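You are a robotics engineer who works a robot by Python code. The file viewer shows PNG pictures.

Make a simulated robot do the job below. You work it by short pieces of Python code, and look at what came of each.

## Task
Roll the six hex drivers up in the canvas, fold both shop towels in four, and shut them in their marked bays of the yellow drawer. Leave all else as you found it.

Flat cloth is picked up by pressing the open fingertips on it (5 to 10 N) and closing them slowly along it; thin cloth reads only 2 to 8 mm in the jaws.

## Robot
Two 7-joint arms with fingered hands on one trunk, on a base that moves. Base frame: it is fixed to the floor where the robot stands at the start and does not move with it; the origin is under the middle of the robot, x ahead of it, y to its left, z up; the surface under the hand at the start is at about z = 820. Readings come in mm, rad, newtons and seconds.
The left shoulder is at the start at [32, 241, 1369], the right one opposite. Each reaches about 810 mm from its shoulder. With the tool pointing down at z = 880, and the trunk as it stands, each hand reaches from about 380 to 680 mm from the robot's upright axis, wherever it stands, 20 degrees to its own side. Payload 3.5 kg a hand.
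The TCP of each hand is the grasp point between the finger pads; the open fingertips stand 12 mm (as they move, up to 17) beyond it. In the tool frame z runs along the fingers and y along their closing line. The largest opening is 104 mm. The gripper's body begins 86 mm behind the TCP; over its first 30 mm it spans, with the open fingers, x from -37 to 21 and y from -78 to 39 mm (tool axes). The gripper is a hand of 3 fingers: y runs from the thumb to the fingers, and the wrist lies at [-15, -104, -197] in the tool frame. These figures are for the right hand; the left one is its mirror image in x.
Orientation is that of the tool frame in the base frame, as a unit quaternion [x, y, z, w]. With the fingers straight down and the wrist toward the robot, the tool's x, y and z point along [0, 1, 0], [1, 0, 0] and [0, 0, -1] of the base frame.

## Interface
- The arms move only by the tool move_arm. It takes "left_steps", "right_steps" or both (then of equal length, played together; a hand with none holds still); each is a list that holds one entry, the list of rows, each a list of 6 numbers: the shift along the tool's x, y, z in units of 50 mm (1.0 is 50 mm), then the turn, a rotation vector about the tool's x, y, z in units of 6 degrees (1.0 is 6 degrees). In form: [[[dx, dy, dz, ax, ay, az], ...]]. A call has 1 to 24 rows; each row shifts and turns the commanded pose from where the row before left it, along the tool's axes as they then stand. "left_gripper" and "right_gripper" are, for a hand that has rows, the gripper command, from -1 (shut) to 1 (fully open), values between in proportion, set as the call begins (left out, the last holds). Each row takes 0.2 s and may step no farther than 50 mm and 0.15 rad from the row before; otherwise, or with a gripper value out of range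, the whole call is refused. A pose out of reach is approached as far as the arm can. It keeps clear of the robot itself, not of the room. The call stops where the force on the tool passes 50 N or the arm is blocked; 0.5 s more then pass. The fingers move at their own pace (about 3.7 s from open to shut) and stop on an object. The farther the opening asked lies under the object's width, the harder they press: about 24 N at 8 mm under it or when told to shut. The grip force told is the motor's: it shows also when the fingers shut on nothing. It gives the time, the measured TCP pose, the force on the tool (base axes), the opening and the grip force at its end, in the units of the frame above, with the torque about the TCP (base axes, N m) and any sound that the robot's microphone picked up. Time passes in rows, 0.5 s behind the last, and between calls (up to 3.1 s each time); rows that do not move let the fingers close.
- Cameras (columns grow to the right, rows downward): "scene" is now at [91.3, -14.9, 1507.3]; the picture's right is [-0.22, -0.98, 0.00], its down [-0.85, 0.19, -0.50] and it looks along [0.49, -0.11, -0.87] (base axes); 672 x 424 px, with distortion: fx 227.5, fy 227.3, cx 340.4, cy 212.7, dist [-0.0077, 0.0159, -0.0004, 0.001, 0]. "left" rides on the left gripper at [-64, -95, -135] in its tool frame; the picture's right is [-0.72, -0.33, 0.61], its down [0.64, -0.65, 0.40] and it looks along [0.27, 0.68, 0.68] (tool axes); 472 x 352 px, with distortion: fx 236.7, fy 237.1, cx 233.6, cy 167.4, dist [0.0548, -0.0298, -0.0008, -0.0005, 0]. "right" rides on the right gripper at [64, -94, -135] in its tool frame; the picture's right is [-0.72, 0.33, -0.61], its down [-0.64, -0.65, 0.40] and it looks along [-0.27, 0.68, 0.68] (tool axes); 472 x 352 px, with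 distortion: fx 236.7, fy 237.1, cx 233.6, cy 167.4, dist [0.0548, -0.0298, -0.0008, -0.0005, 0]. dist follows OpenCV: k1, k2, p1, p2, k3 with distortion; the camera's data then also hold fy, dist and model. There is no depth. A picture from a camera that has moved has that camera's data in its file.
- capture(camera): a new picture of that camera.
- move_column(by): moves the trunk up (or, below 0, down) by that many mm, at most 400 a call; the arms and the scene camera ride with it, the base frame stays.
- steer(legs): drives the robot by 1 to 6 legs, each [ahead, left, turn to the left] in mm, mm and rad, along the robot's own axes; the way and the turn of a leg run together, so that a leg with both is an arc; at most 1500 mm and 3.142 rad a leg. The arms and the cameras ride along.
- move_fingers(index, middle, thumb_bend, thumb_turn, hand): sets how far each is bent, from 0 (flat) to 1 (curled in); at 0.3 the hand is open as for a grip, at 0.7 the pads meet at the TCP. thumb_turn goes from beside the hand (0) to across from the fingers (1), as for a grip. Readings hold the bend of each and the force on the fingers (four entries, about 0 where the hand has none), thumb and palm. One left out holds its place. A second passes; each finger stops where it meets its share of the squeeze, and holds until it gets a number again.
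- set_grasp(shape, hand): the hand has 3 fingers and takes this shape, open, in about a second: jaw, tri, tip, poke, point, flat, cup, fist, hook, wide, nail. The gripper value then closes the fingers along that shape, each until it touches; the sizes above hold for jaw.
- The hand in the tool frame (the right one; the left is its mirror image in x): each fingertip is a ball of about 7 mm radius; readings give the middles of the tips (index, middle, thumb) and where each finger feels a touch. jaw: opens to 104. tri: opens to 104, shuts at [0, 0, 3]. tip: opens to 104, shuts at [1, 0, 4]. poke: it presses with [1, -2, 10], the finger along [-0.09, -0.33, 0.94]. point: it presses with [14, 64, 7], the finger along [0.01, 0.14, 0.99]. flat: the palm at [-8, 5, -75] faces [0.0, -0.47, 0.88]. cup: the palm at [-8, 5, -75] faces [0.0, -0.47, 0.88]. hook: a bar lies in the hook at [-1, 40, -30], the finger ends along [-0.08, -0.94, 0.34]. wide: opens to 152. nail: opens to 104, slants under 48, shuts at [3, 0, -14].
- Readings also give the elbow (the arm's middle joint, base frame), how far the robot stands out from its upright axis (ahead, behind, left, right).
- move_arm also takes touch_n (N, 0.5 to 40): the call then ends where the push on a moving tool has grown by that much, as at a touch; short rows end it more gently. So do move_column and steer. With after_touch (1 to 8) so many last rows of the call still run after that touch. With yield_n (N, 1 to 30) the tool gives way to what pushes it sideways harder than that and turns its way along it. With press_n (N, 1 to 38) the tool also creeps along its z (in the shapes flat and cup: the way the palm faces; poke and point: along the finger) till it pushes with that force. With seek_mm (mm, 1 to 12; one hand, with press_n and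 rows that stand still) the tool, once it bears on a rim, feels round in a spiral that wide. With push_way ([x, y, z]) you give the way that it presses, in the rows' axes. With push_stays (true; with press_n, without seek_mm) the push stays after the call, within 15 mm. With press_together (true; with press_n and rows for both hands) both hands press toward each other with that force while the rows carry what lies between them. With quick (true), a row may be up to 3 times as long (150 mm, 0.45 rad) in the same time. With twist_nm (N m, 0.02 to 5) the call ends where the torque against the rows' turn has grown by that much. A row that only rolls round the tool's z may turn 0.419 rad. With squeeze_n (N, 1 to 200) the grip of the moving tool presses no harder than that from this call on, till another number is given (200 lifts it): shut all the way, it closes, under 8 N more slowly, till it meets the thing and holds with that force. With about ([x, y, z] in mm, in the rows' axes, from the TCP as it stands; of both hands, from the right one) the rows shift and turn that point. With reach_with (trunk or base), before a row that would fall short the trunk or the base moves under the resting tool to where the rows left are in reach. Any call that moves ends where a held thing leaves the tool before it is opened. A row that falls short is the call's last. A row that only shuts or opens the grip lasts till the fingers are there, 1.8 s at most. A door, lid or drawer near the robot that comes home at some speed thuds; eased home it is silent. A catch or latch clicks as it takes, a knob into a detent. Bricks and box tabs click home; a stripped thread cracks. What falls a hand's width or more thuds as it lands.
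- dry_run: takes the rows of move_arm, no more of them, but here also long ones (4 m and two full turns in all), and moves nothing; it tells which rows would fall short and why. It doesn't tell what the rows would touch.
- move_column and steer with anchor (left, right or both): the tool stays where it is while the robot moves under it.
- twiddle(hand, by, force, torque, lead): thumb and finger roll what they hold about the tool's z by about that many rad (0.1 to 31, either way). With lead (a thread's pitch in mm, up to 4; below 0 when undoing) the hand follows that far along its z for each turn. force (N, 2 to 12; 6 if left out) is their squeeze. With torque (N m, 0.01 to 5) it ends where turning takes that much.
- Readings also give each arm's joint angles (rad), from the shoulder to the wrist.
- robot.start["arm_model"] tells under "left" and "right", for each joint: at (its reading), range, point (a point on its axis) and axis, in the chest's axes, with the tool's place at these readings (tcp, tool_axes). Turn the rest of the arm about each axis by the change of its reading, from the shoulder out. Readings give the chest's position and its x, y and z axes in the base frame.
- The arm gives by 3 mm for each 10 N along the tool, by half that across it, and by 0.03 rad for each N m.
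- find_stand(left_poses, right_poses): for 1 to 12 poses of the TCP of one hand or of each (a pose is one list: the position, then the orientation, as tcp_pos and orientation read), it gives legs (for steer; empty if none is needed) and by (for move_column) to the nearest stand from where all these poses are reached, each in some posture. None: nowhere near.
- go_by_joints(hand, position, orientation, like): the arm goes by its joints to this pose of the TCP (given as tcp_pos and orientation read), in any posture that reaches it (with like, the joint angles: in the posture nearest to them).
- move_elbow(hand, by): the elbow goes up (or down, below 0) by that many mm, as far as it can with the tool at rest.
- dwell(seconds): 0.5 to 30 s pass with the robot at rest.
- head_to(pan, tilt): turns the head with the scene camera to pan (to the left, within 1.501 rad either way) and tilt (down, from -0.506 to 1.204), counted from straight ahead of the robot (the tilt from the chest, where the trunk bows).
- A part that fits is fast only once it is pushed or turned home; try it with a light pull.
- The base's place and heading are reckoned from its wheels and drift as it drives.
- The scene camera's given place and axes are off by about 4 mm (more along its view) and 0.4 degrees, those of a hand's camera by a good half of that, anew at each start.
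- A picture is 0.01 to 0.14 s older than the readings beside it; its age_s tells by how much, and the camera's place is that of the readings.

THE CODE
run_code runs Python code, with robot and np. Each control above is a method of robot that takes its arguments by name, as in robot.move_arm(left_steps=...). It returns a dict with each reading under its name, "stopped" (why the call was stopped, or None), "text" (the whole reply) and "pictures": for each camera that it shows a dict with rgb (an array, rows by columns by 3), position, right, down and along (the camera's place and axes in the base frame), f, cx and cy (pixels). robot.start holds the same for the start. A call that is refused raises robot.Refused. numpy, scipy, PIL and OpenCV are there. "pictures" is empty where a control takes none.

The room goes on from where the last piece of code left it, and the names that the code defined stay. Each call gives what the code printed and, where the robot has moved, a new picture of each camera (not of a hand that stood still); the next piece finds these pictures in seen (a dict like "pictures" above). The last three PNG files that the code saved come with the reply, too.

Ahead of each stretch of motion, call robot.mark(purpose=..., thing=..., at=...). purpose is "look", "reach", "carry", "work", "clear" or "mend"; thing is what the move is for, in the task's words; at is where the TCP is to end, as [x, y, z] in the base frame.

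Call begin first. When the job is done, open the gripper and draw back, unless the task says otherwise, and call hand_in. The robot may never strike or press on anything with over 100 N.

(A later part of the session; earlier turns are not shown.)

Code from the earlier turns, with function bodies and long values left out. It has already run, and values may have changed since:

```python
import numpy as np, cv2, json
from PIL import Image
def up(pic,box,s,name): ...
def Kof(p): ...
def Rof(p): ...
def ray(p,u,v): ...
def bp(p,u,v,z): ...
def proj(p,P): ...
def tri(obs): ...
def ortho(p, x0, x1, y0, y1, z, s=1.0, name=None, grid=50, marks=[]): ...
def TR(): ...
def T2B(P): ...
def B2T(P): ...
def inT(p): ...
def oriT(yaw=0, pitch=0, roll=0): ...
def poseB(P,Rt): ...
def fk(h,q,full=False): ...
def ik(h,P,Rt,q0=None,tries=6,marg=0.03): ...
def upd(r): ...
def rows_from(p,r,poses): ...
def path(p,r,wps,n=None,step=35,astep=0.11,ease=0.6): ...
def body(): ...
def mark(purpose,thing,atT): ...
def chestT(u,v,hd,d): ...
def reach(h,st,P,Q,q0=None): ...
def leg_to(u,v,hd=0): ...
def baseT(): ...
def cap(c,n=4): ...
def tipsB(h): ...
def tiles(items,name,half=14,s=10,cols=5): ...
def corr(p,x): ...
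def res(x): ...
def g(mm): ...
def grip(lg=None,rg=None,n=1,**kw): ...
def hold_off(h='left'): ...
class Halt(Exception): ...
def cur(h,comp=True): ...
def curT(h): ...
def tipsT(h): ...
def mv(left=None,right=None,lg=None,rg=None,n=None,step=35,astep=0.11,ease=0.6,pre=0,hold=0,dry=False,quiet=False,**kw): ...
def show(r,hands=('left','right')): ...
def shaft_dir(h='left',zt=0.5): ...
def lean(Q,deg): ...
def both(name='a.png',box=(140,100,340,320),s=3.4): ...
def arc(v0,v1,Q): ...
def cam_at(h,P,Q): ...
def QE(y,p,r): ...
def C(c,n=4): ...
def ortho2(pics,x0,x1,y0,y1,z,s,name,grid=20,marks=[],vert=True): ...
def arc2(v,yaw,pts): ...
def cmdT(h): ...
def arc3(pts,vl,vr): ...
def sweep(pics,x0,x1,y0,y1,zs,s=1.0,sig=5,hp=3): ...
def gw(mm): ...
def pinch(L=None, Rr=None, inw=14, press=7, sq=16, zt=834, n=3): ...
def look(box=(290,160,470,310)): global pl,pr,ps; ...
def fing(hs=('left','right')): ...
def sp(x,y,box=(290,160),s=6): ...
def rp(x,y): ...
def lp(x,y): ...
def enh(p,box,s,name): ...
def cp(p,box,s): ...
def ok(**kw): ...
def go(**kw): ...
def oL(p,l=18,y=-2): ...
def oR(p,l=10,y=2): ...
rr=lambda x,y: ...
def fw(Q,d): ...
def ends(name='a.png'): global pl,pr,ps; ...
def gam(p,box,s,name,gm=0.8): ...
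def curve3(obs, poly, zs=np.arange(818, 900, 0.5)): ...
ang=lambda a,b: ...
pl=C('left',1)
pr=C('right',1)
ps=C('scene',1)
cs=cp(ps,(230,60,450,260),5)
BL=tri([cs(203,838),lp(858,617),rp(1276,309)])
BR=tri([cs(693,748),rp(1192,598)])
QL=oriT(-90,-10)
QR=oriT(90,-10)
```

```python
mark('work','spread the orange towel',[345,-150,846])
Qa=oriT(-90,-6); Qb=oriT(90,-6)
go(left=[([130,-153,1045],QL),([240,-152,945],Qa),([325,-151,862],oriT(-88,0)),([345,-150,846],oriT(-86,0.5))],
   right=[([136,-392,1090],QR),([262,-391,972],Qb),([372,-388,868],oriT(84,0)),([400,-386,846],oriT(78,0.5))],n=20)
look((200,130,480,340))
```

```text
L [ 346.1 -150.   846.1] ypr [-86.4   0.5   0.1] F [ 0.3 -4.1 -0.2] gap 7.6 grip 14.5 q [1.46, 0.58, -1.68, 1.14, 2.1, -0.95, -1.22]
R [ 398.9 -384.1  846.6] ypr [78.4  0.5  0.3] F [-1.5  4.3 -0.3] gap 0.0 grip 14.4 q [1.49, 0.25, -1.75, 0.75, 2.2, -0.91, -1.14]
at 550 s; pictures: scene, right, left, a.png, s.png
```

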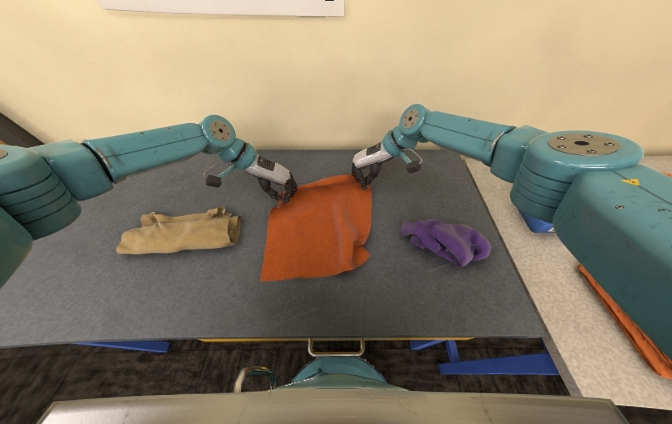

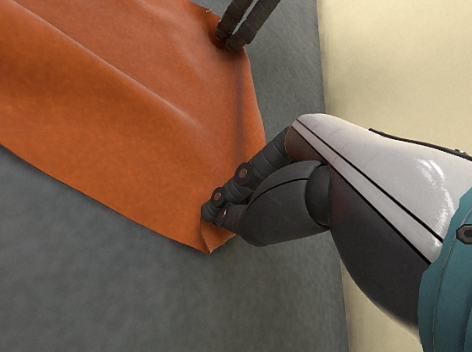

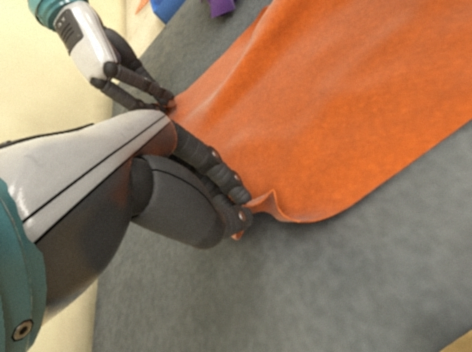

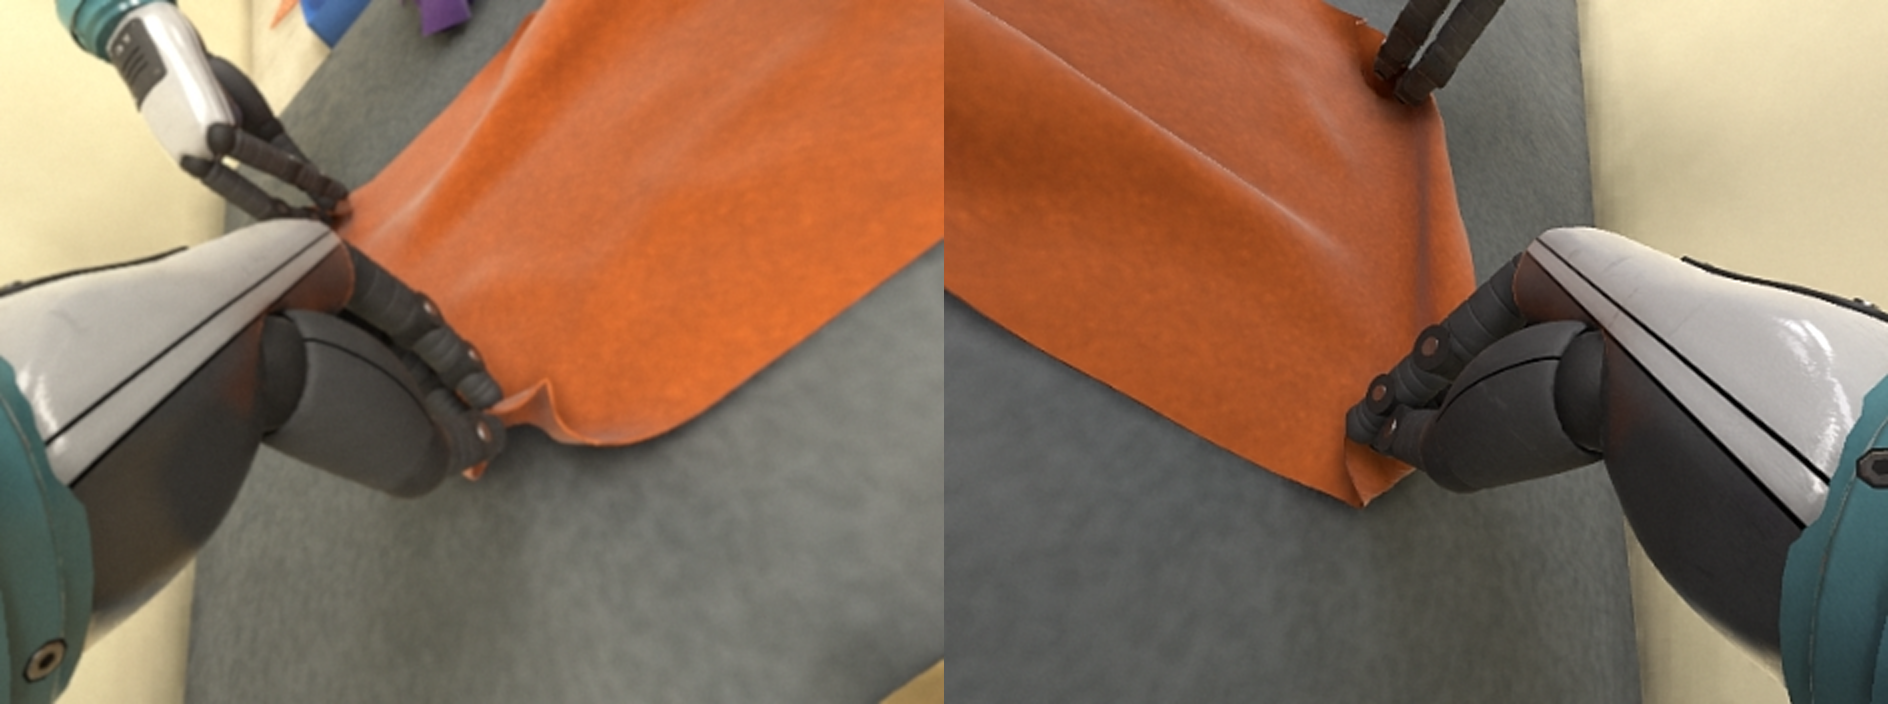

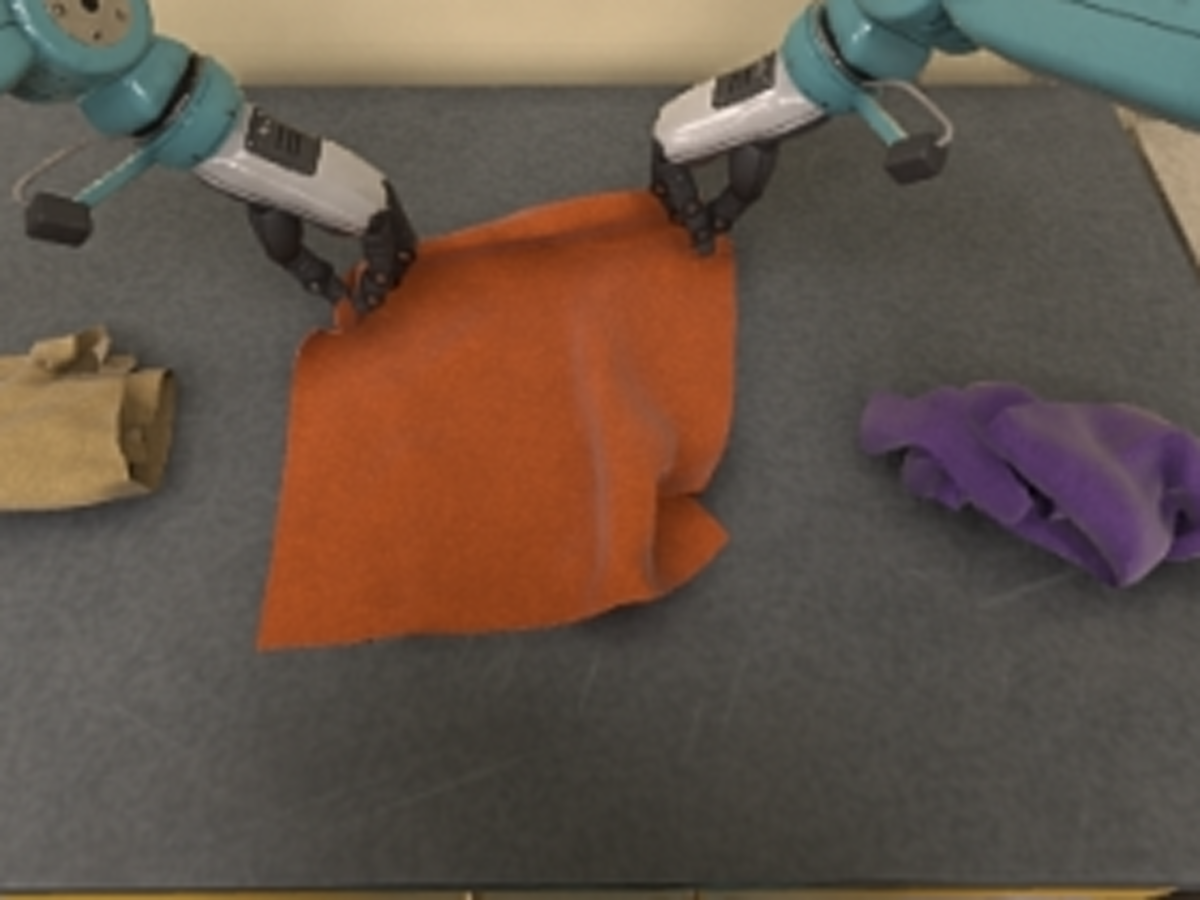

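```python
ortho2([ps],60,460,-460,-60,824,2.4,'o.png')
gam(ps,(330,215,385,290),12,'b.png');
```

```text
at 550 s; pictures: o.png, b.png
```

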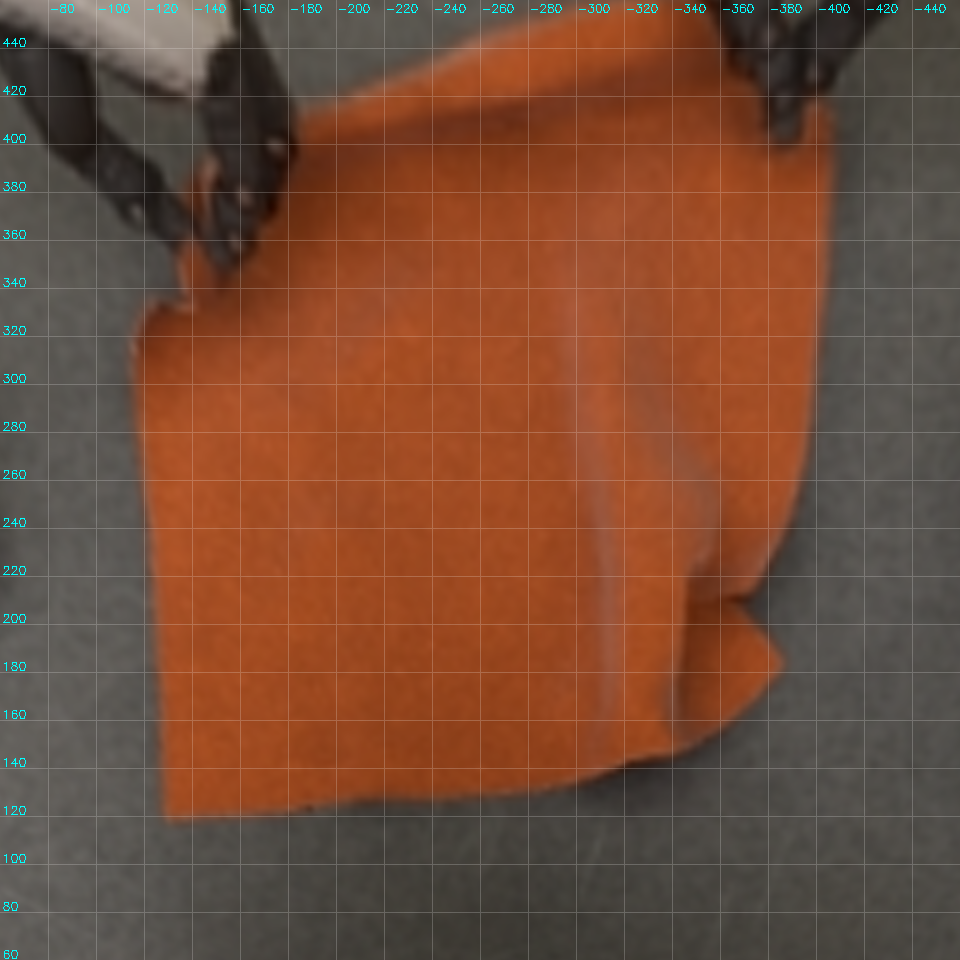

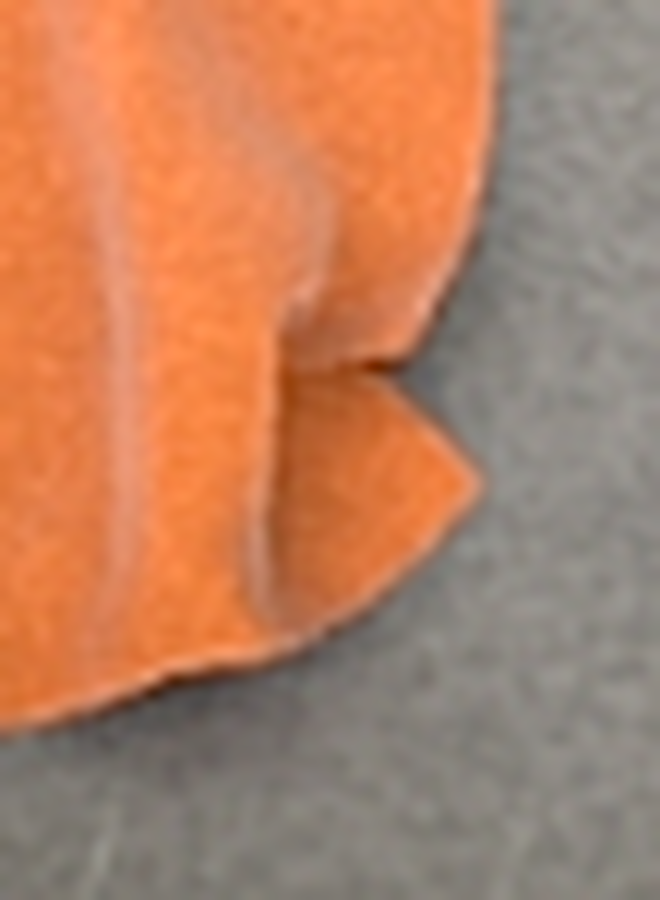

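```python
mark('clear','orange towel',[335,-145,885])
mv(left=[([346,-151,847],oriT(-86,0.5))],right=[([399,-383,847],oriT(78,0.5))],n=2,hold=2,lg=gw(26),rg=gw(26),ease=0,quiet=True)
mark('reach','near corners of the orange towel',[143,-142,885])
go(left=[([340,-146,880],oriT(-80,0.5)),([280,-140,900],oriT(-45,0.5)),([222,-142,890],oriT(-5,0.5))],right=[([388,-386,880],oriT(72,0.5)),([325,-375,900],oriT(48,0.5)),([262,-362,890],oriT(22,0.5))],lg=gw(20),rg=gw(18))
r=upd(robot.steer(legs=[leg_to(-285,-285,0)])); show(r); print(baseT())
look((200,130,480,340))
ortho2([pl,pr,ps],80,300,-440,-100,824,1.85,'o.png',vert=False)
```

```text
L [ 221.7 -141.5  890.8] ypr [-4.8  0.6  0.2] F [-0.2  0.5 -0.4] gap 18.9 grip 0.1 q [1.57, 0.88, -1.86, 2.31, 0.58, -1.29, 1.57]
R [ 262.7 -362.2  890.3] ypr [22.   0.1  0.1] F [ 0.  -0.3  0.2] gap 17.0 grip 0.0 q [1.76, 0.5, -2.02, 2.02, 0.72, -1.01, 1.5]
L [ 148.3 -118.1  891.2] ypr [-4.8  0.6  0.2] F [-0.7 -0.2 -0.9] gap 18.9 grip 0.0 q [1.57, 0.88, -1.86, 2.31, 0.58, -1.29, 1.56]
R [ 188.3 -338.5  890.8] ypr [22.2  0.2  0.1] F [-0.5 -0.2 -0.5] gap 17.0 grip 0.1 q [1.76, 0.5, -2.02, 2.02, 0.72, -1.0, 1.49]
(array([-282.9, -285.9]), np.float64(-0.309072529164646))
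at 556 s; pictures: scene, right, left, a.png, s.png, o.png
```

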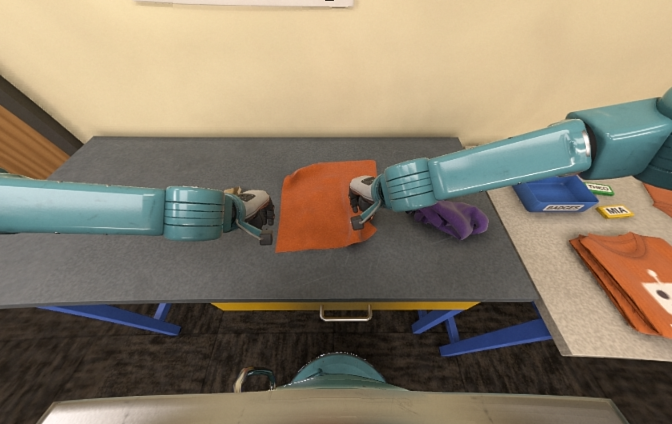

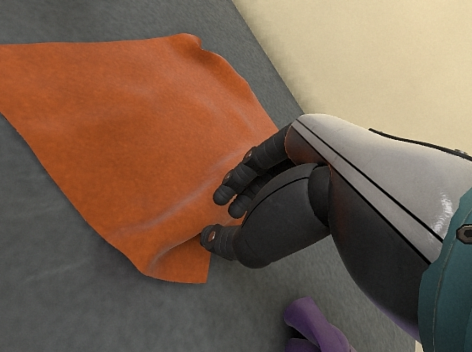

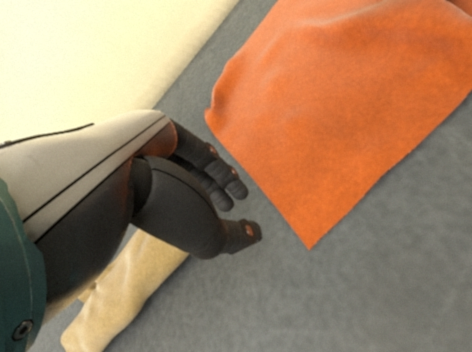

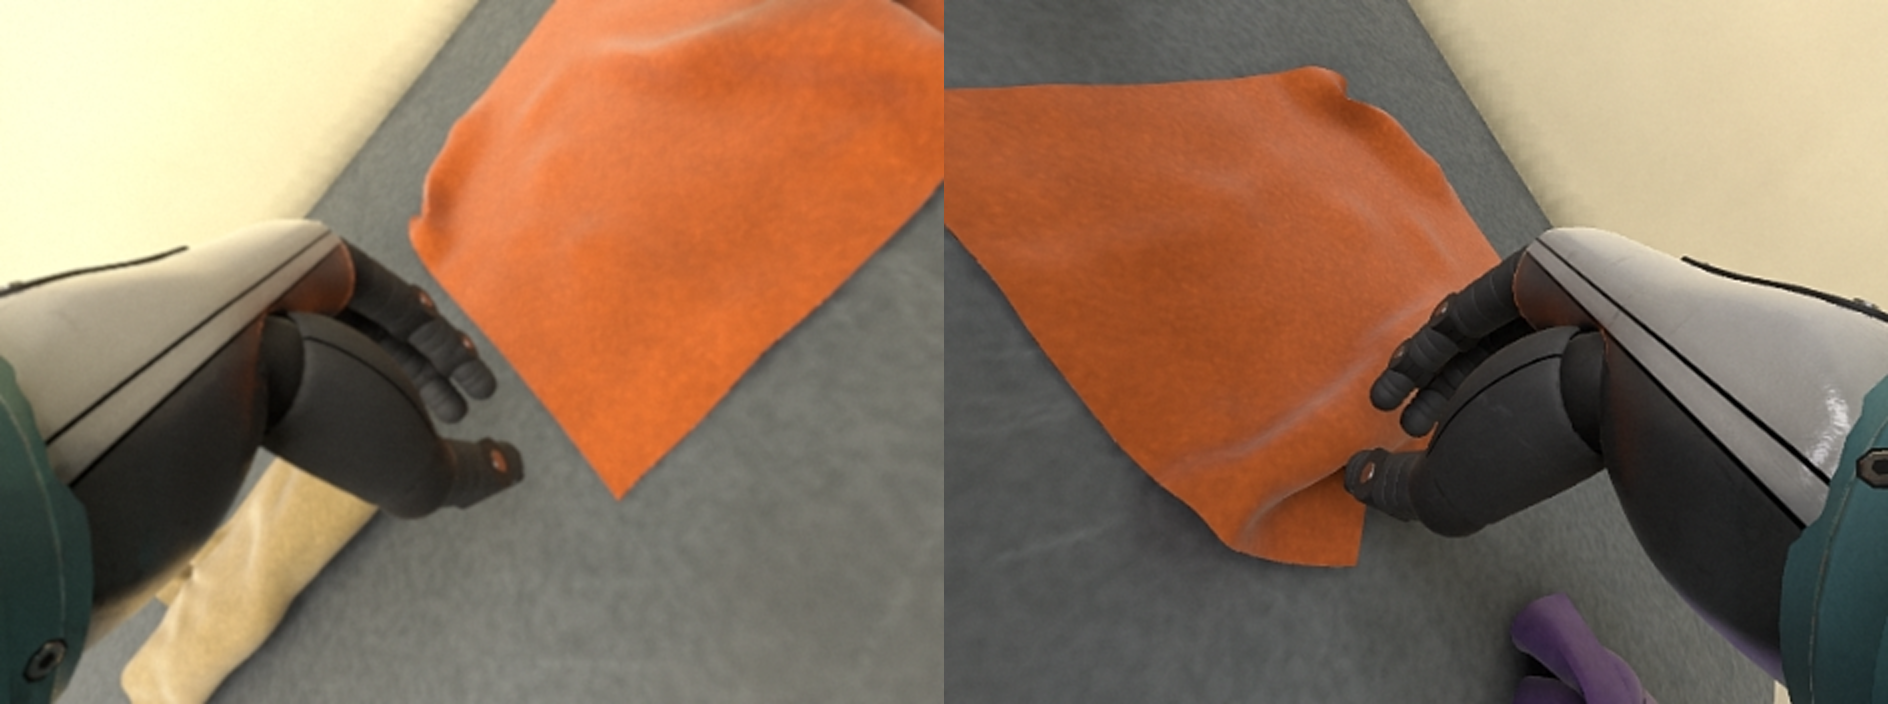

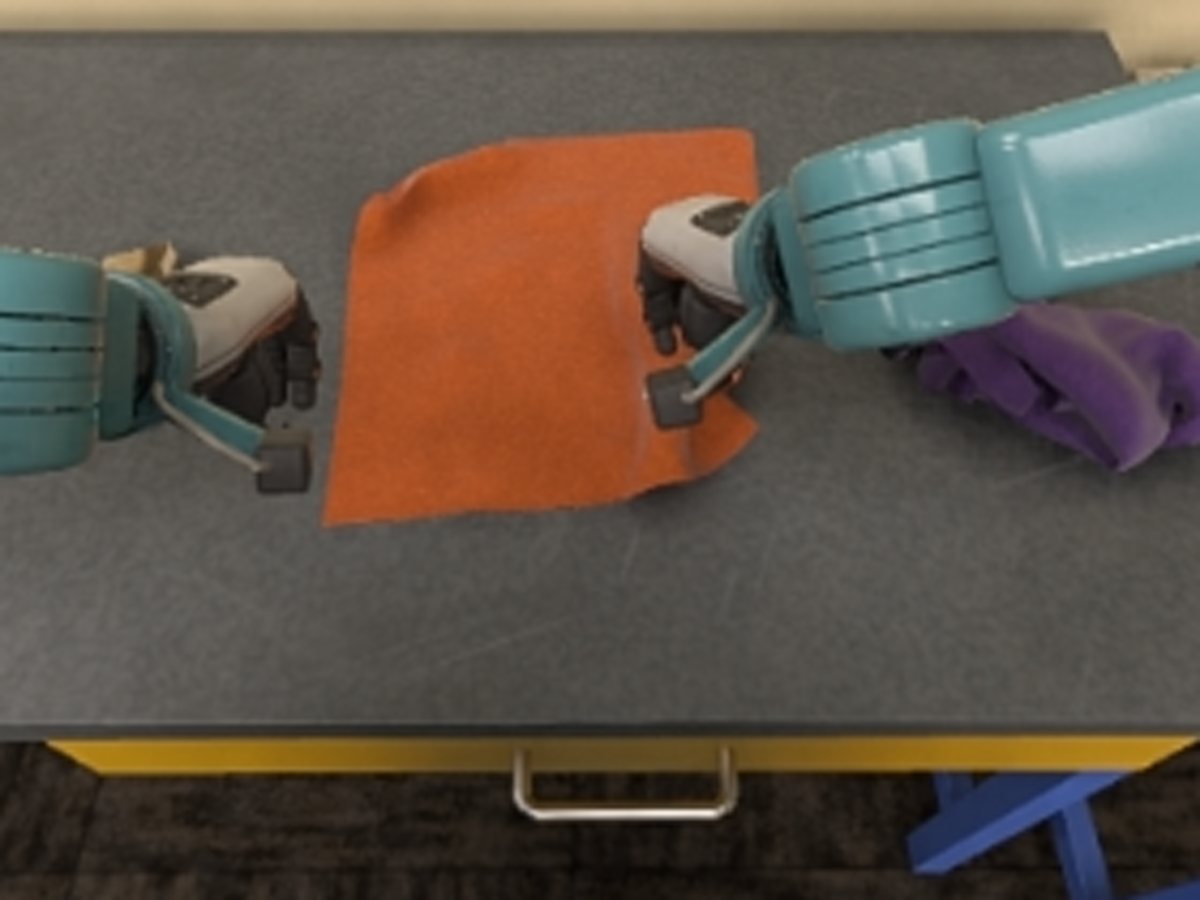

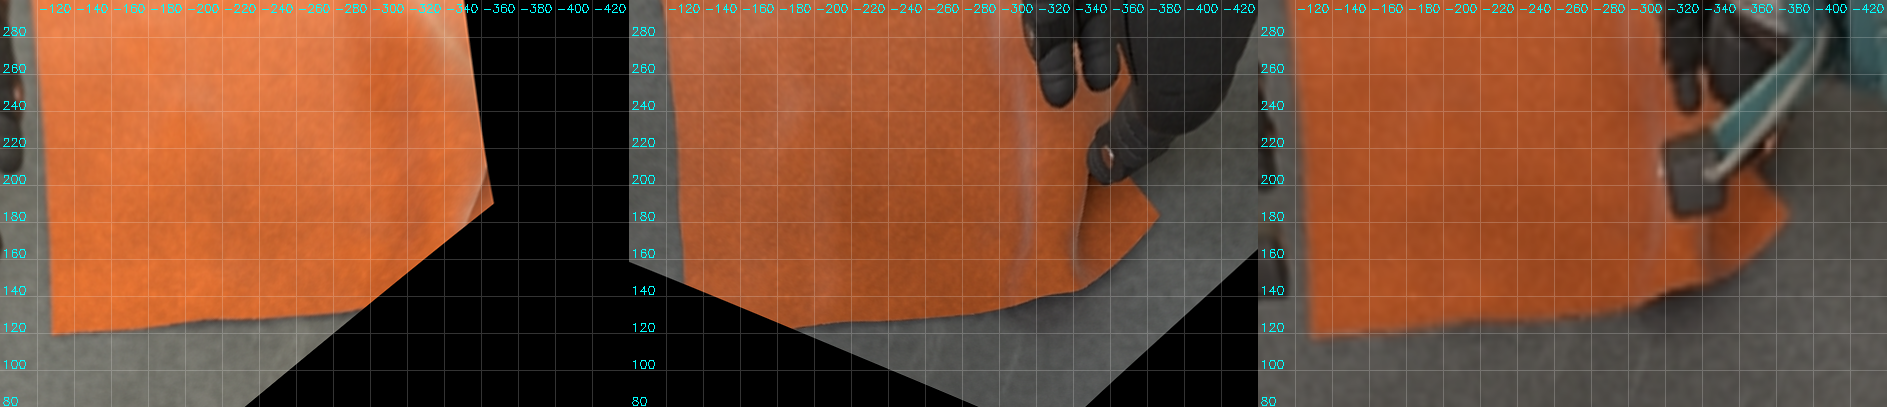

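```python
QL=oriT(0,0.5); QR=oriT(22,0.5)
mark('reach','near corners of the orange towel',[144,-141,833])
go(left=[([144,-138,865],QL),([144,-141,846],QL)],right=[([186,-356,865],QR),([185,-360,846],QR)],n=5,quiet=True)
pinch(L=(144,-141,QL),Rr=(185,-360,QR),inw=(7,0),press=5,sq=14)
look((200,130,480,340))
```

```text
L [ 151.9 -141.2  832.8] ypr [-0.5  0.6 -0.1] F [ 0.2 -0.5  4.7] gap 0.0 grip 14.2 q [1.42, 0.73, -1.89, 2.16, 0.44, -1.31, 1.71]
R [ 185.6 -360.4  832.4] ypr [22.1  0.9  0.1] F [-1.4 -0.4  4.5] gap 0.0 grip 13.5 q [1.63, 0.53, -2.08, 1.96, 0.56, -0.93, 1.52]
left [[-1.8, 2.1, 3.7], [10.1, 0.3, 3.7], [2.1, -5.0, 4.4]]
right [[9.5, 0.5, 2.4], [-9.9, -0.1, 4.1], [-1.0, -2.4, 3.5]]
at 562 s; pictures: scene, right, left, a.png, s.png
```

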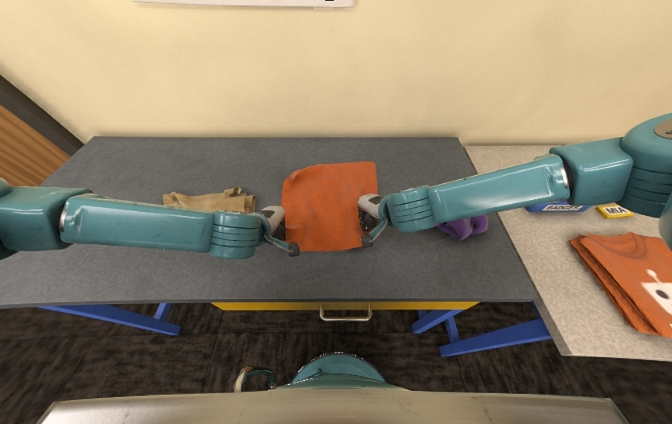

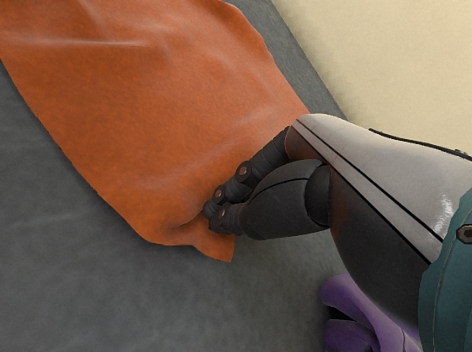

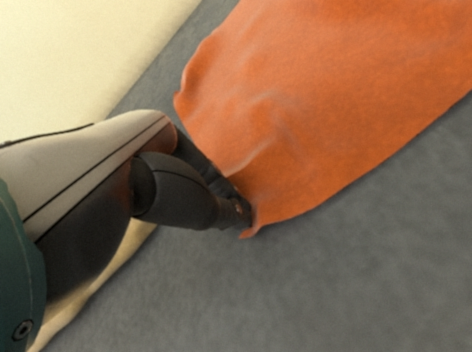

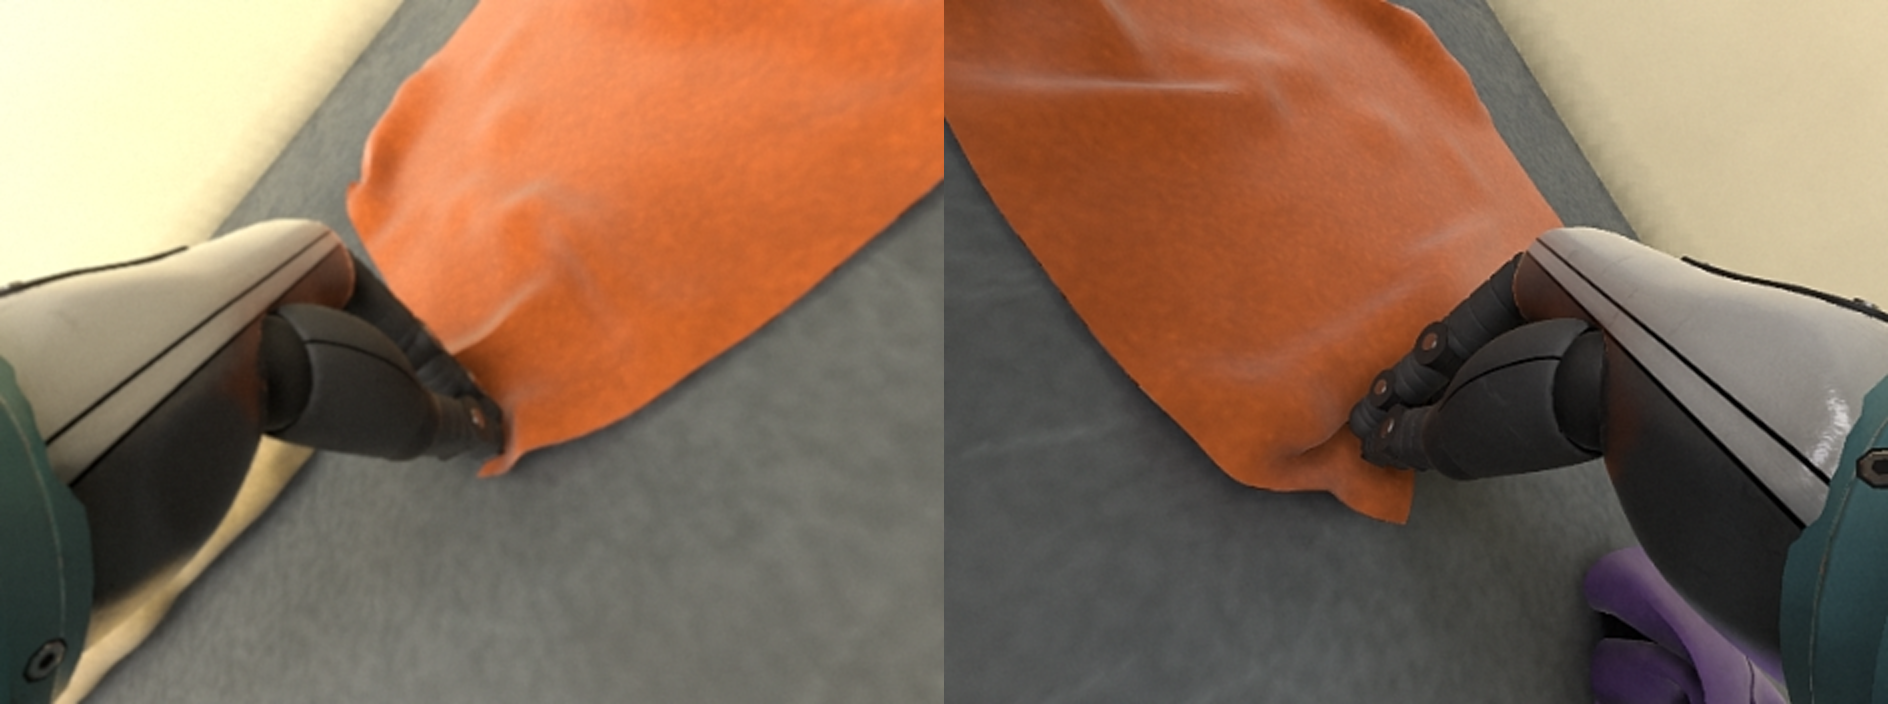

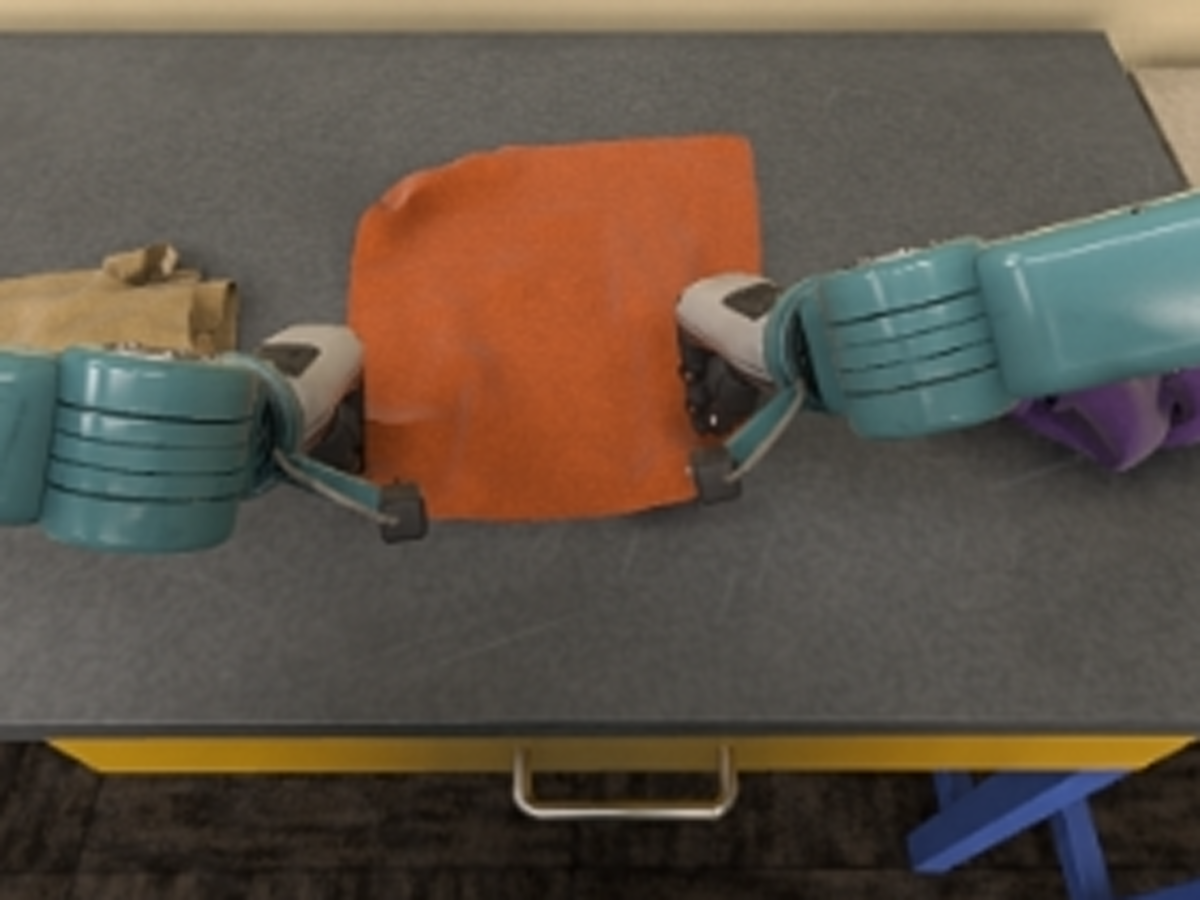

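```python
mark('work','lift the orange towel by two corners',[152,-141,868])
go(left=[([153,-141,868],QL)],right=[([180,-368,868],oriT(15,0.5))],n=5)
fing()
look((200,130,480,340))
```

```text
L [ 152.3 -140.1  866.5] ypr [ 0.1  0.8 -0. ] F [-1.4  0.1 -0.7] gap 0.0 grip 2.9 q [1.48, 0.76, -1.84, 2.23, 0.53, -1.37, 1.68]
R [ 179.1 -368.3  867.7] ypr [15.1  0.4  0.2] F [-0.9 -0.1 -0.5] gap 0.0 grip 2.9 q [1.68, 0.56, -2.02, 2.07, 0.62, -1.09, 1.6]
left bend [0.7, 0.71, 0.7, 1.0] ff [0.1, 0.1, 0.0, 0.0, 0.0, 0.0] tips [[-6.2, 1.4, 3.7], [12.1, 2.5, 4.6], [2.6, -6.8, 4.2]] touch [[-6.7, 29.3, 2.5], [12.9, 32.1, 8.6], [0.6, -35.0, 4.6]]
right bend [0.7, 0.7, 0.7, 1.0] ff [0.0, 0.0, 0.0, 0.1, 0.1, 0.1] tips [[7.4, 3.1, 3.9], [-12.0, 4.0, 5.1], [-0.9, -4.2, 2.2]] touch [[7.3, 31.7, -0.3], None, [0.0, -10.3, 0.7]]
at 564 s; pictures: scene, right, left, a.png, s.png
```

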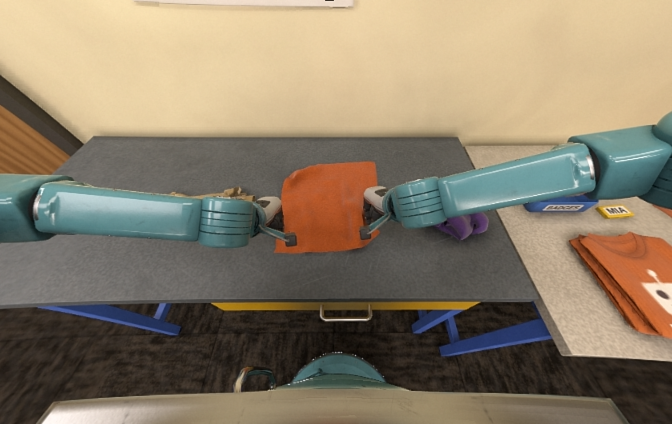

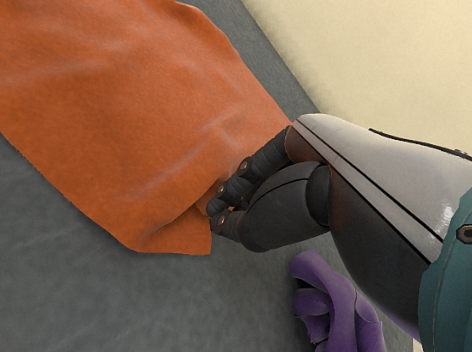

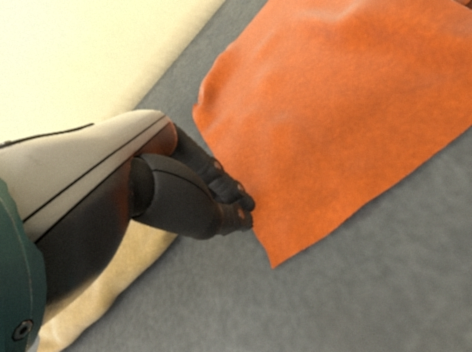

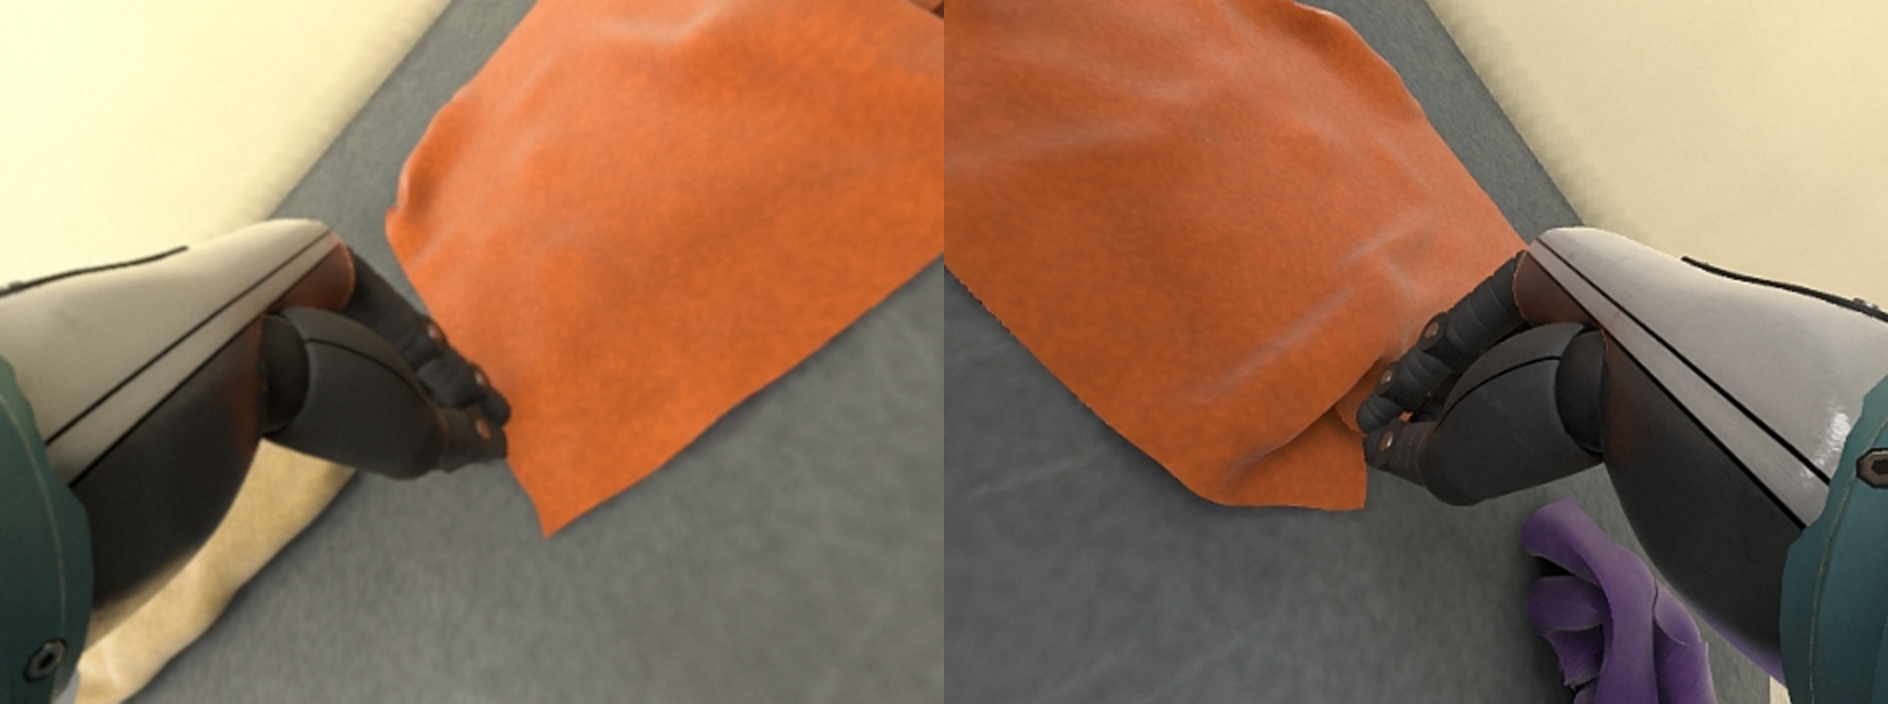

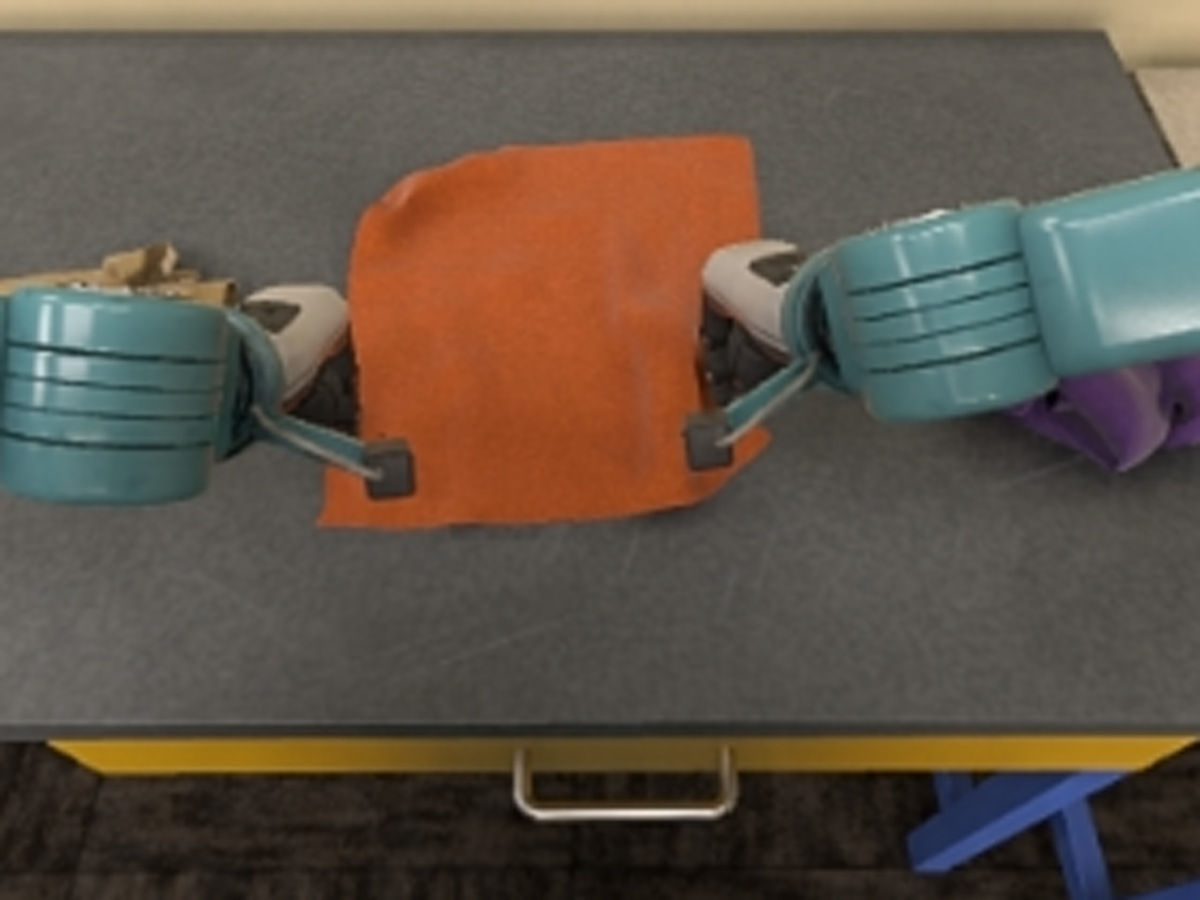

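```python
cL=bp(*lp(547,538),823); cR=bp(*rp(1365,508),823); print(cL,bp(*lp(650,477),823),cR,bp(*rp(1290,507),826),bp(*rp(1215,503),835),bp(*rp(1364,445),823))
ortho2([pl,pr,ps],80,300,-440,-100,824,1.85,'o.png',vert=False)
```

```text
[ 118.7 -126.6  823. ] [ 115.7 -174.   823. ] [ 177.1 -394.9  823. ] [ 150.9 -369.7  826. ] [ 128.7 -348.2  835. ] [ 196.7 -375.6  823. ]
at 564 s; pictures: o.png
```

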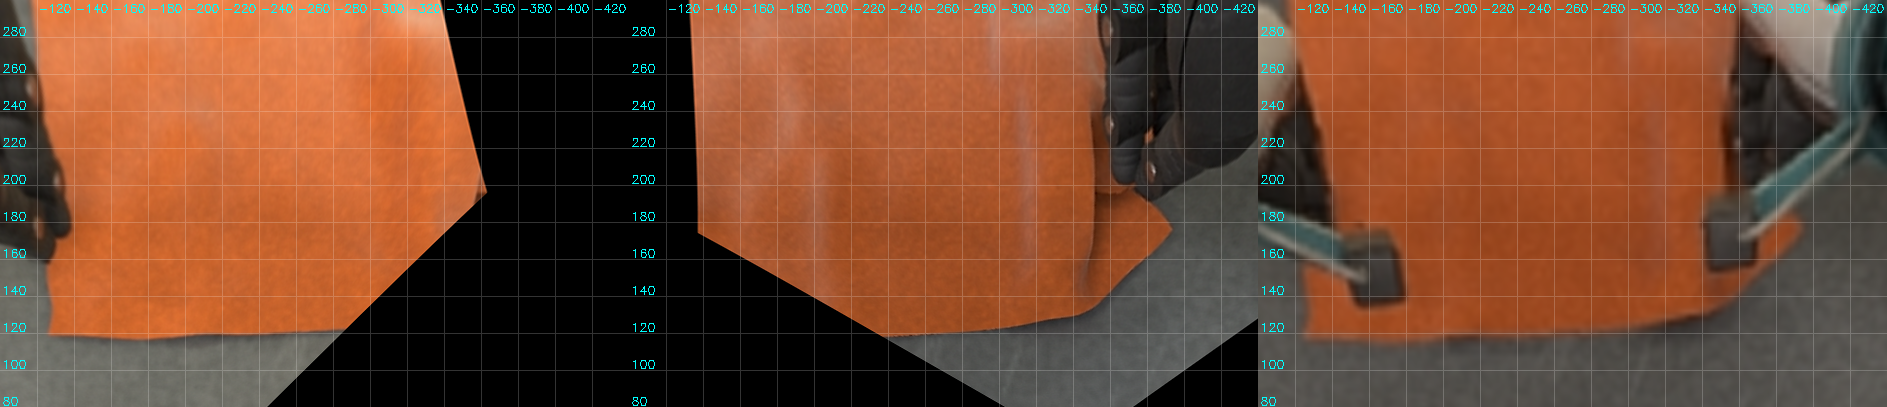

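```python
QL=oriT(-90,0.5); QR=oriT(124,0.5)
mark('mend','near corners of the orange towel',[131,-162,833])
go(left=[([140,-152,872],oriT(-50,0.5)),([131,-162,850],QL)],right=[([170,-366,878],oriT(75,0.5)),([162,-361,858],QR)],lg=gw(38),rg=gw(38),quiet=True)
pinch(L=(131,-162,QL),Rr=(162,-361,QR),inw=(14,10),press=7,sq=14,n=4)
look((200,130,480,340))
```

```text
L [ 131.2 -176.5  833.5] ypr [-90.1   0.6  -0. ] F [-2.   0.1  6.6] gap 0.0 grip 13.4 q [1.63, 0.73, -2.04, 1.83, 1.84, -0.54, -0.75]
R [ 156.6 -351.7  832.6] ypr [124.3   0.6  -0.3] F [0.  0.2 5.7] gap 0.0 grip 13.3 q [1.52, 0.44, -1.86, 1.39, 2.15, -1.02, -1.49]
left [[-2.2, 3.9, 3.7], [11.2, 5.1, 5.0], [0.9, -8.5, 4.7]]
right [[5.1, 2.2, 4.4], [-10.9, 6.1, 4.8], [0.8, -10.1, 3.4]]
at 574 s; pictures: scene, right, left, a.png, s.png
```

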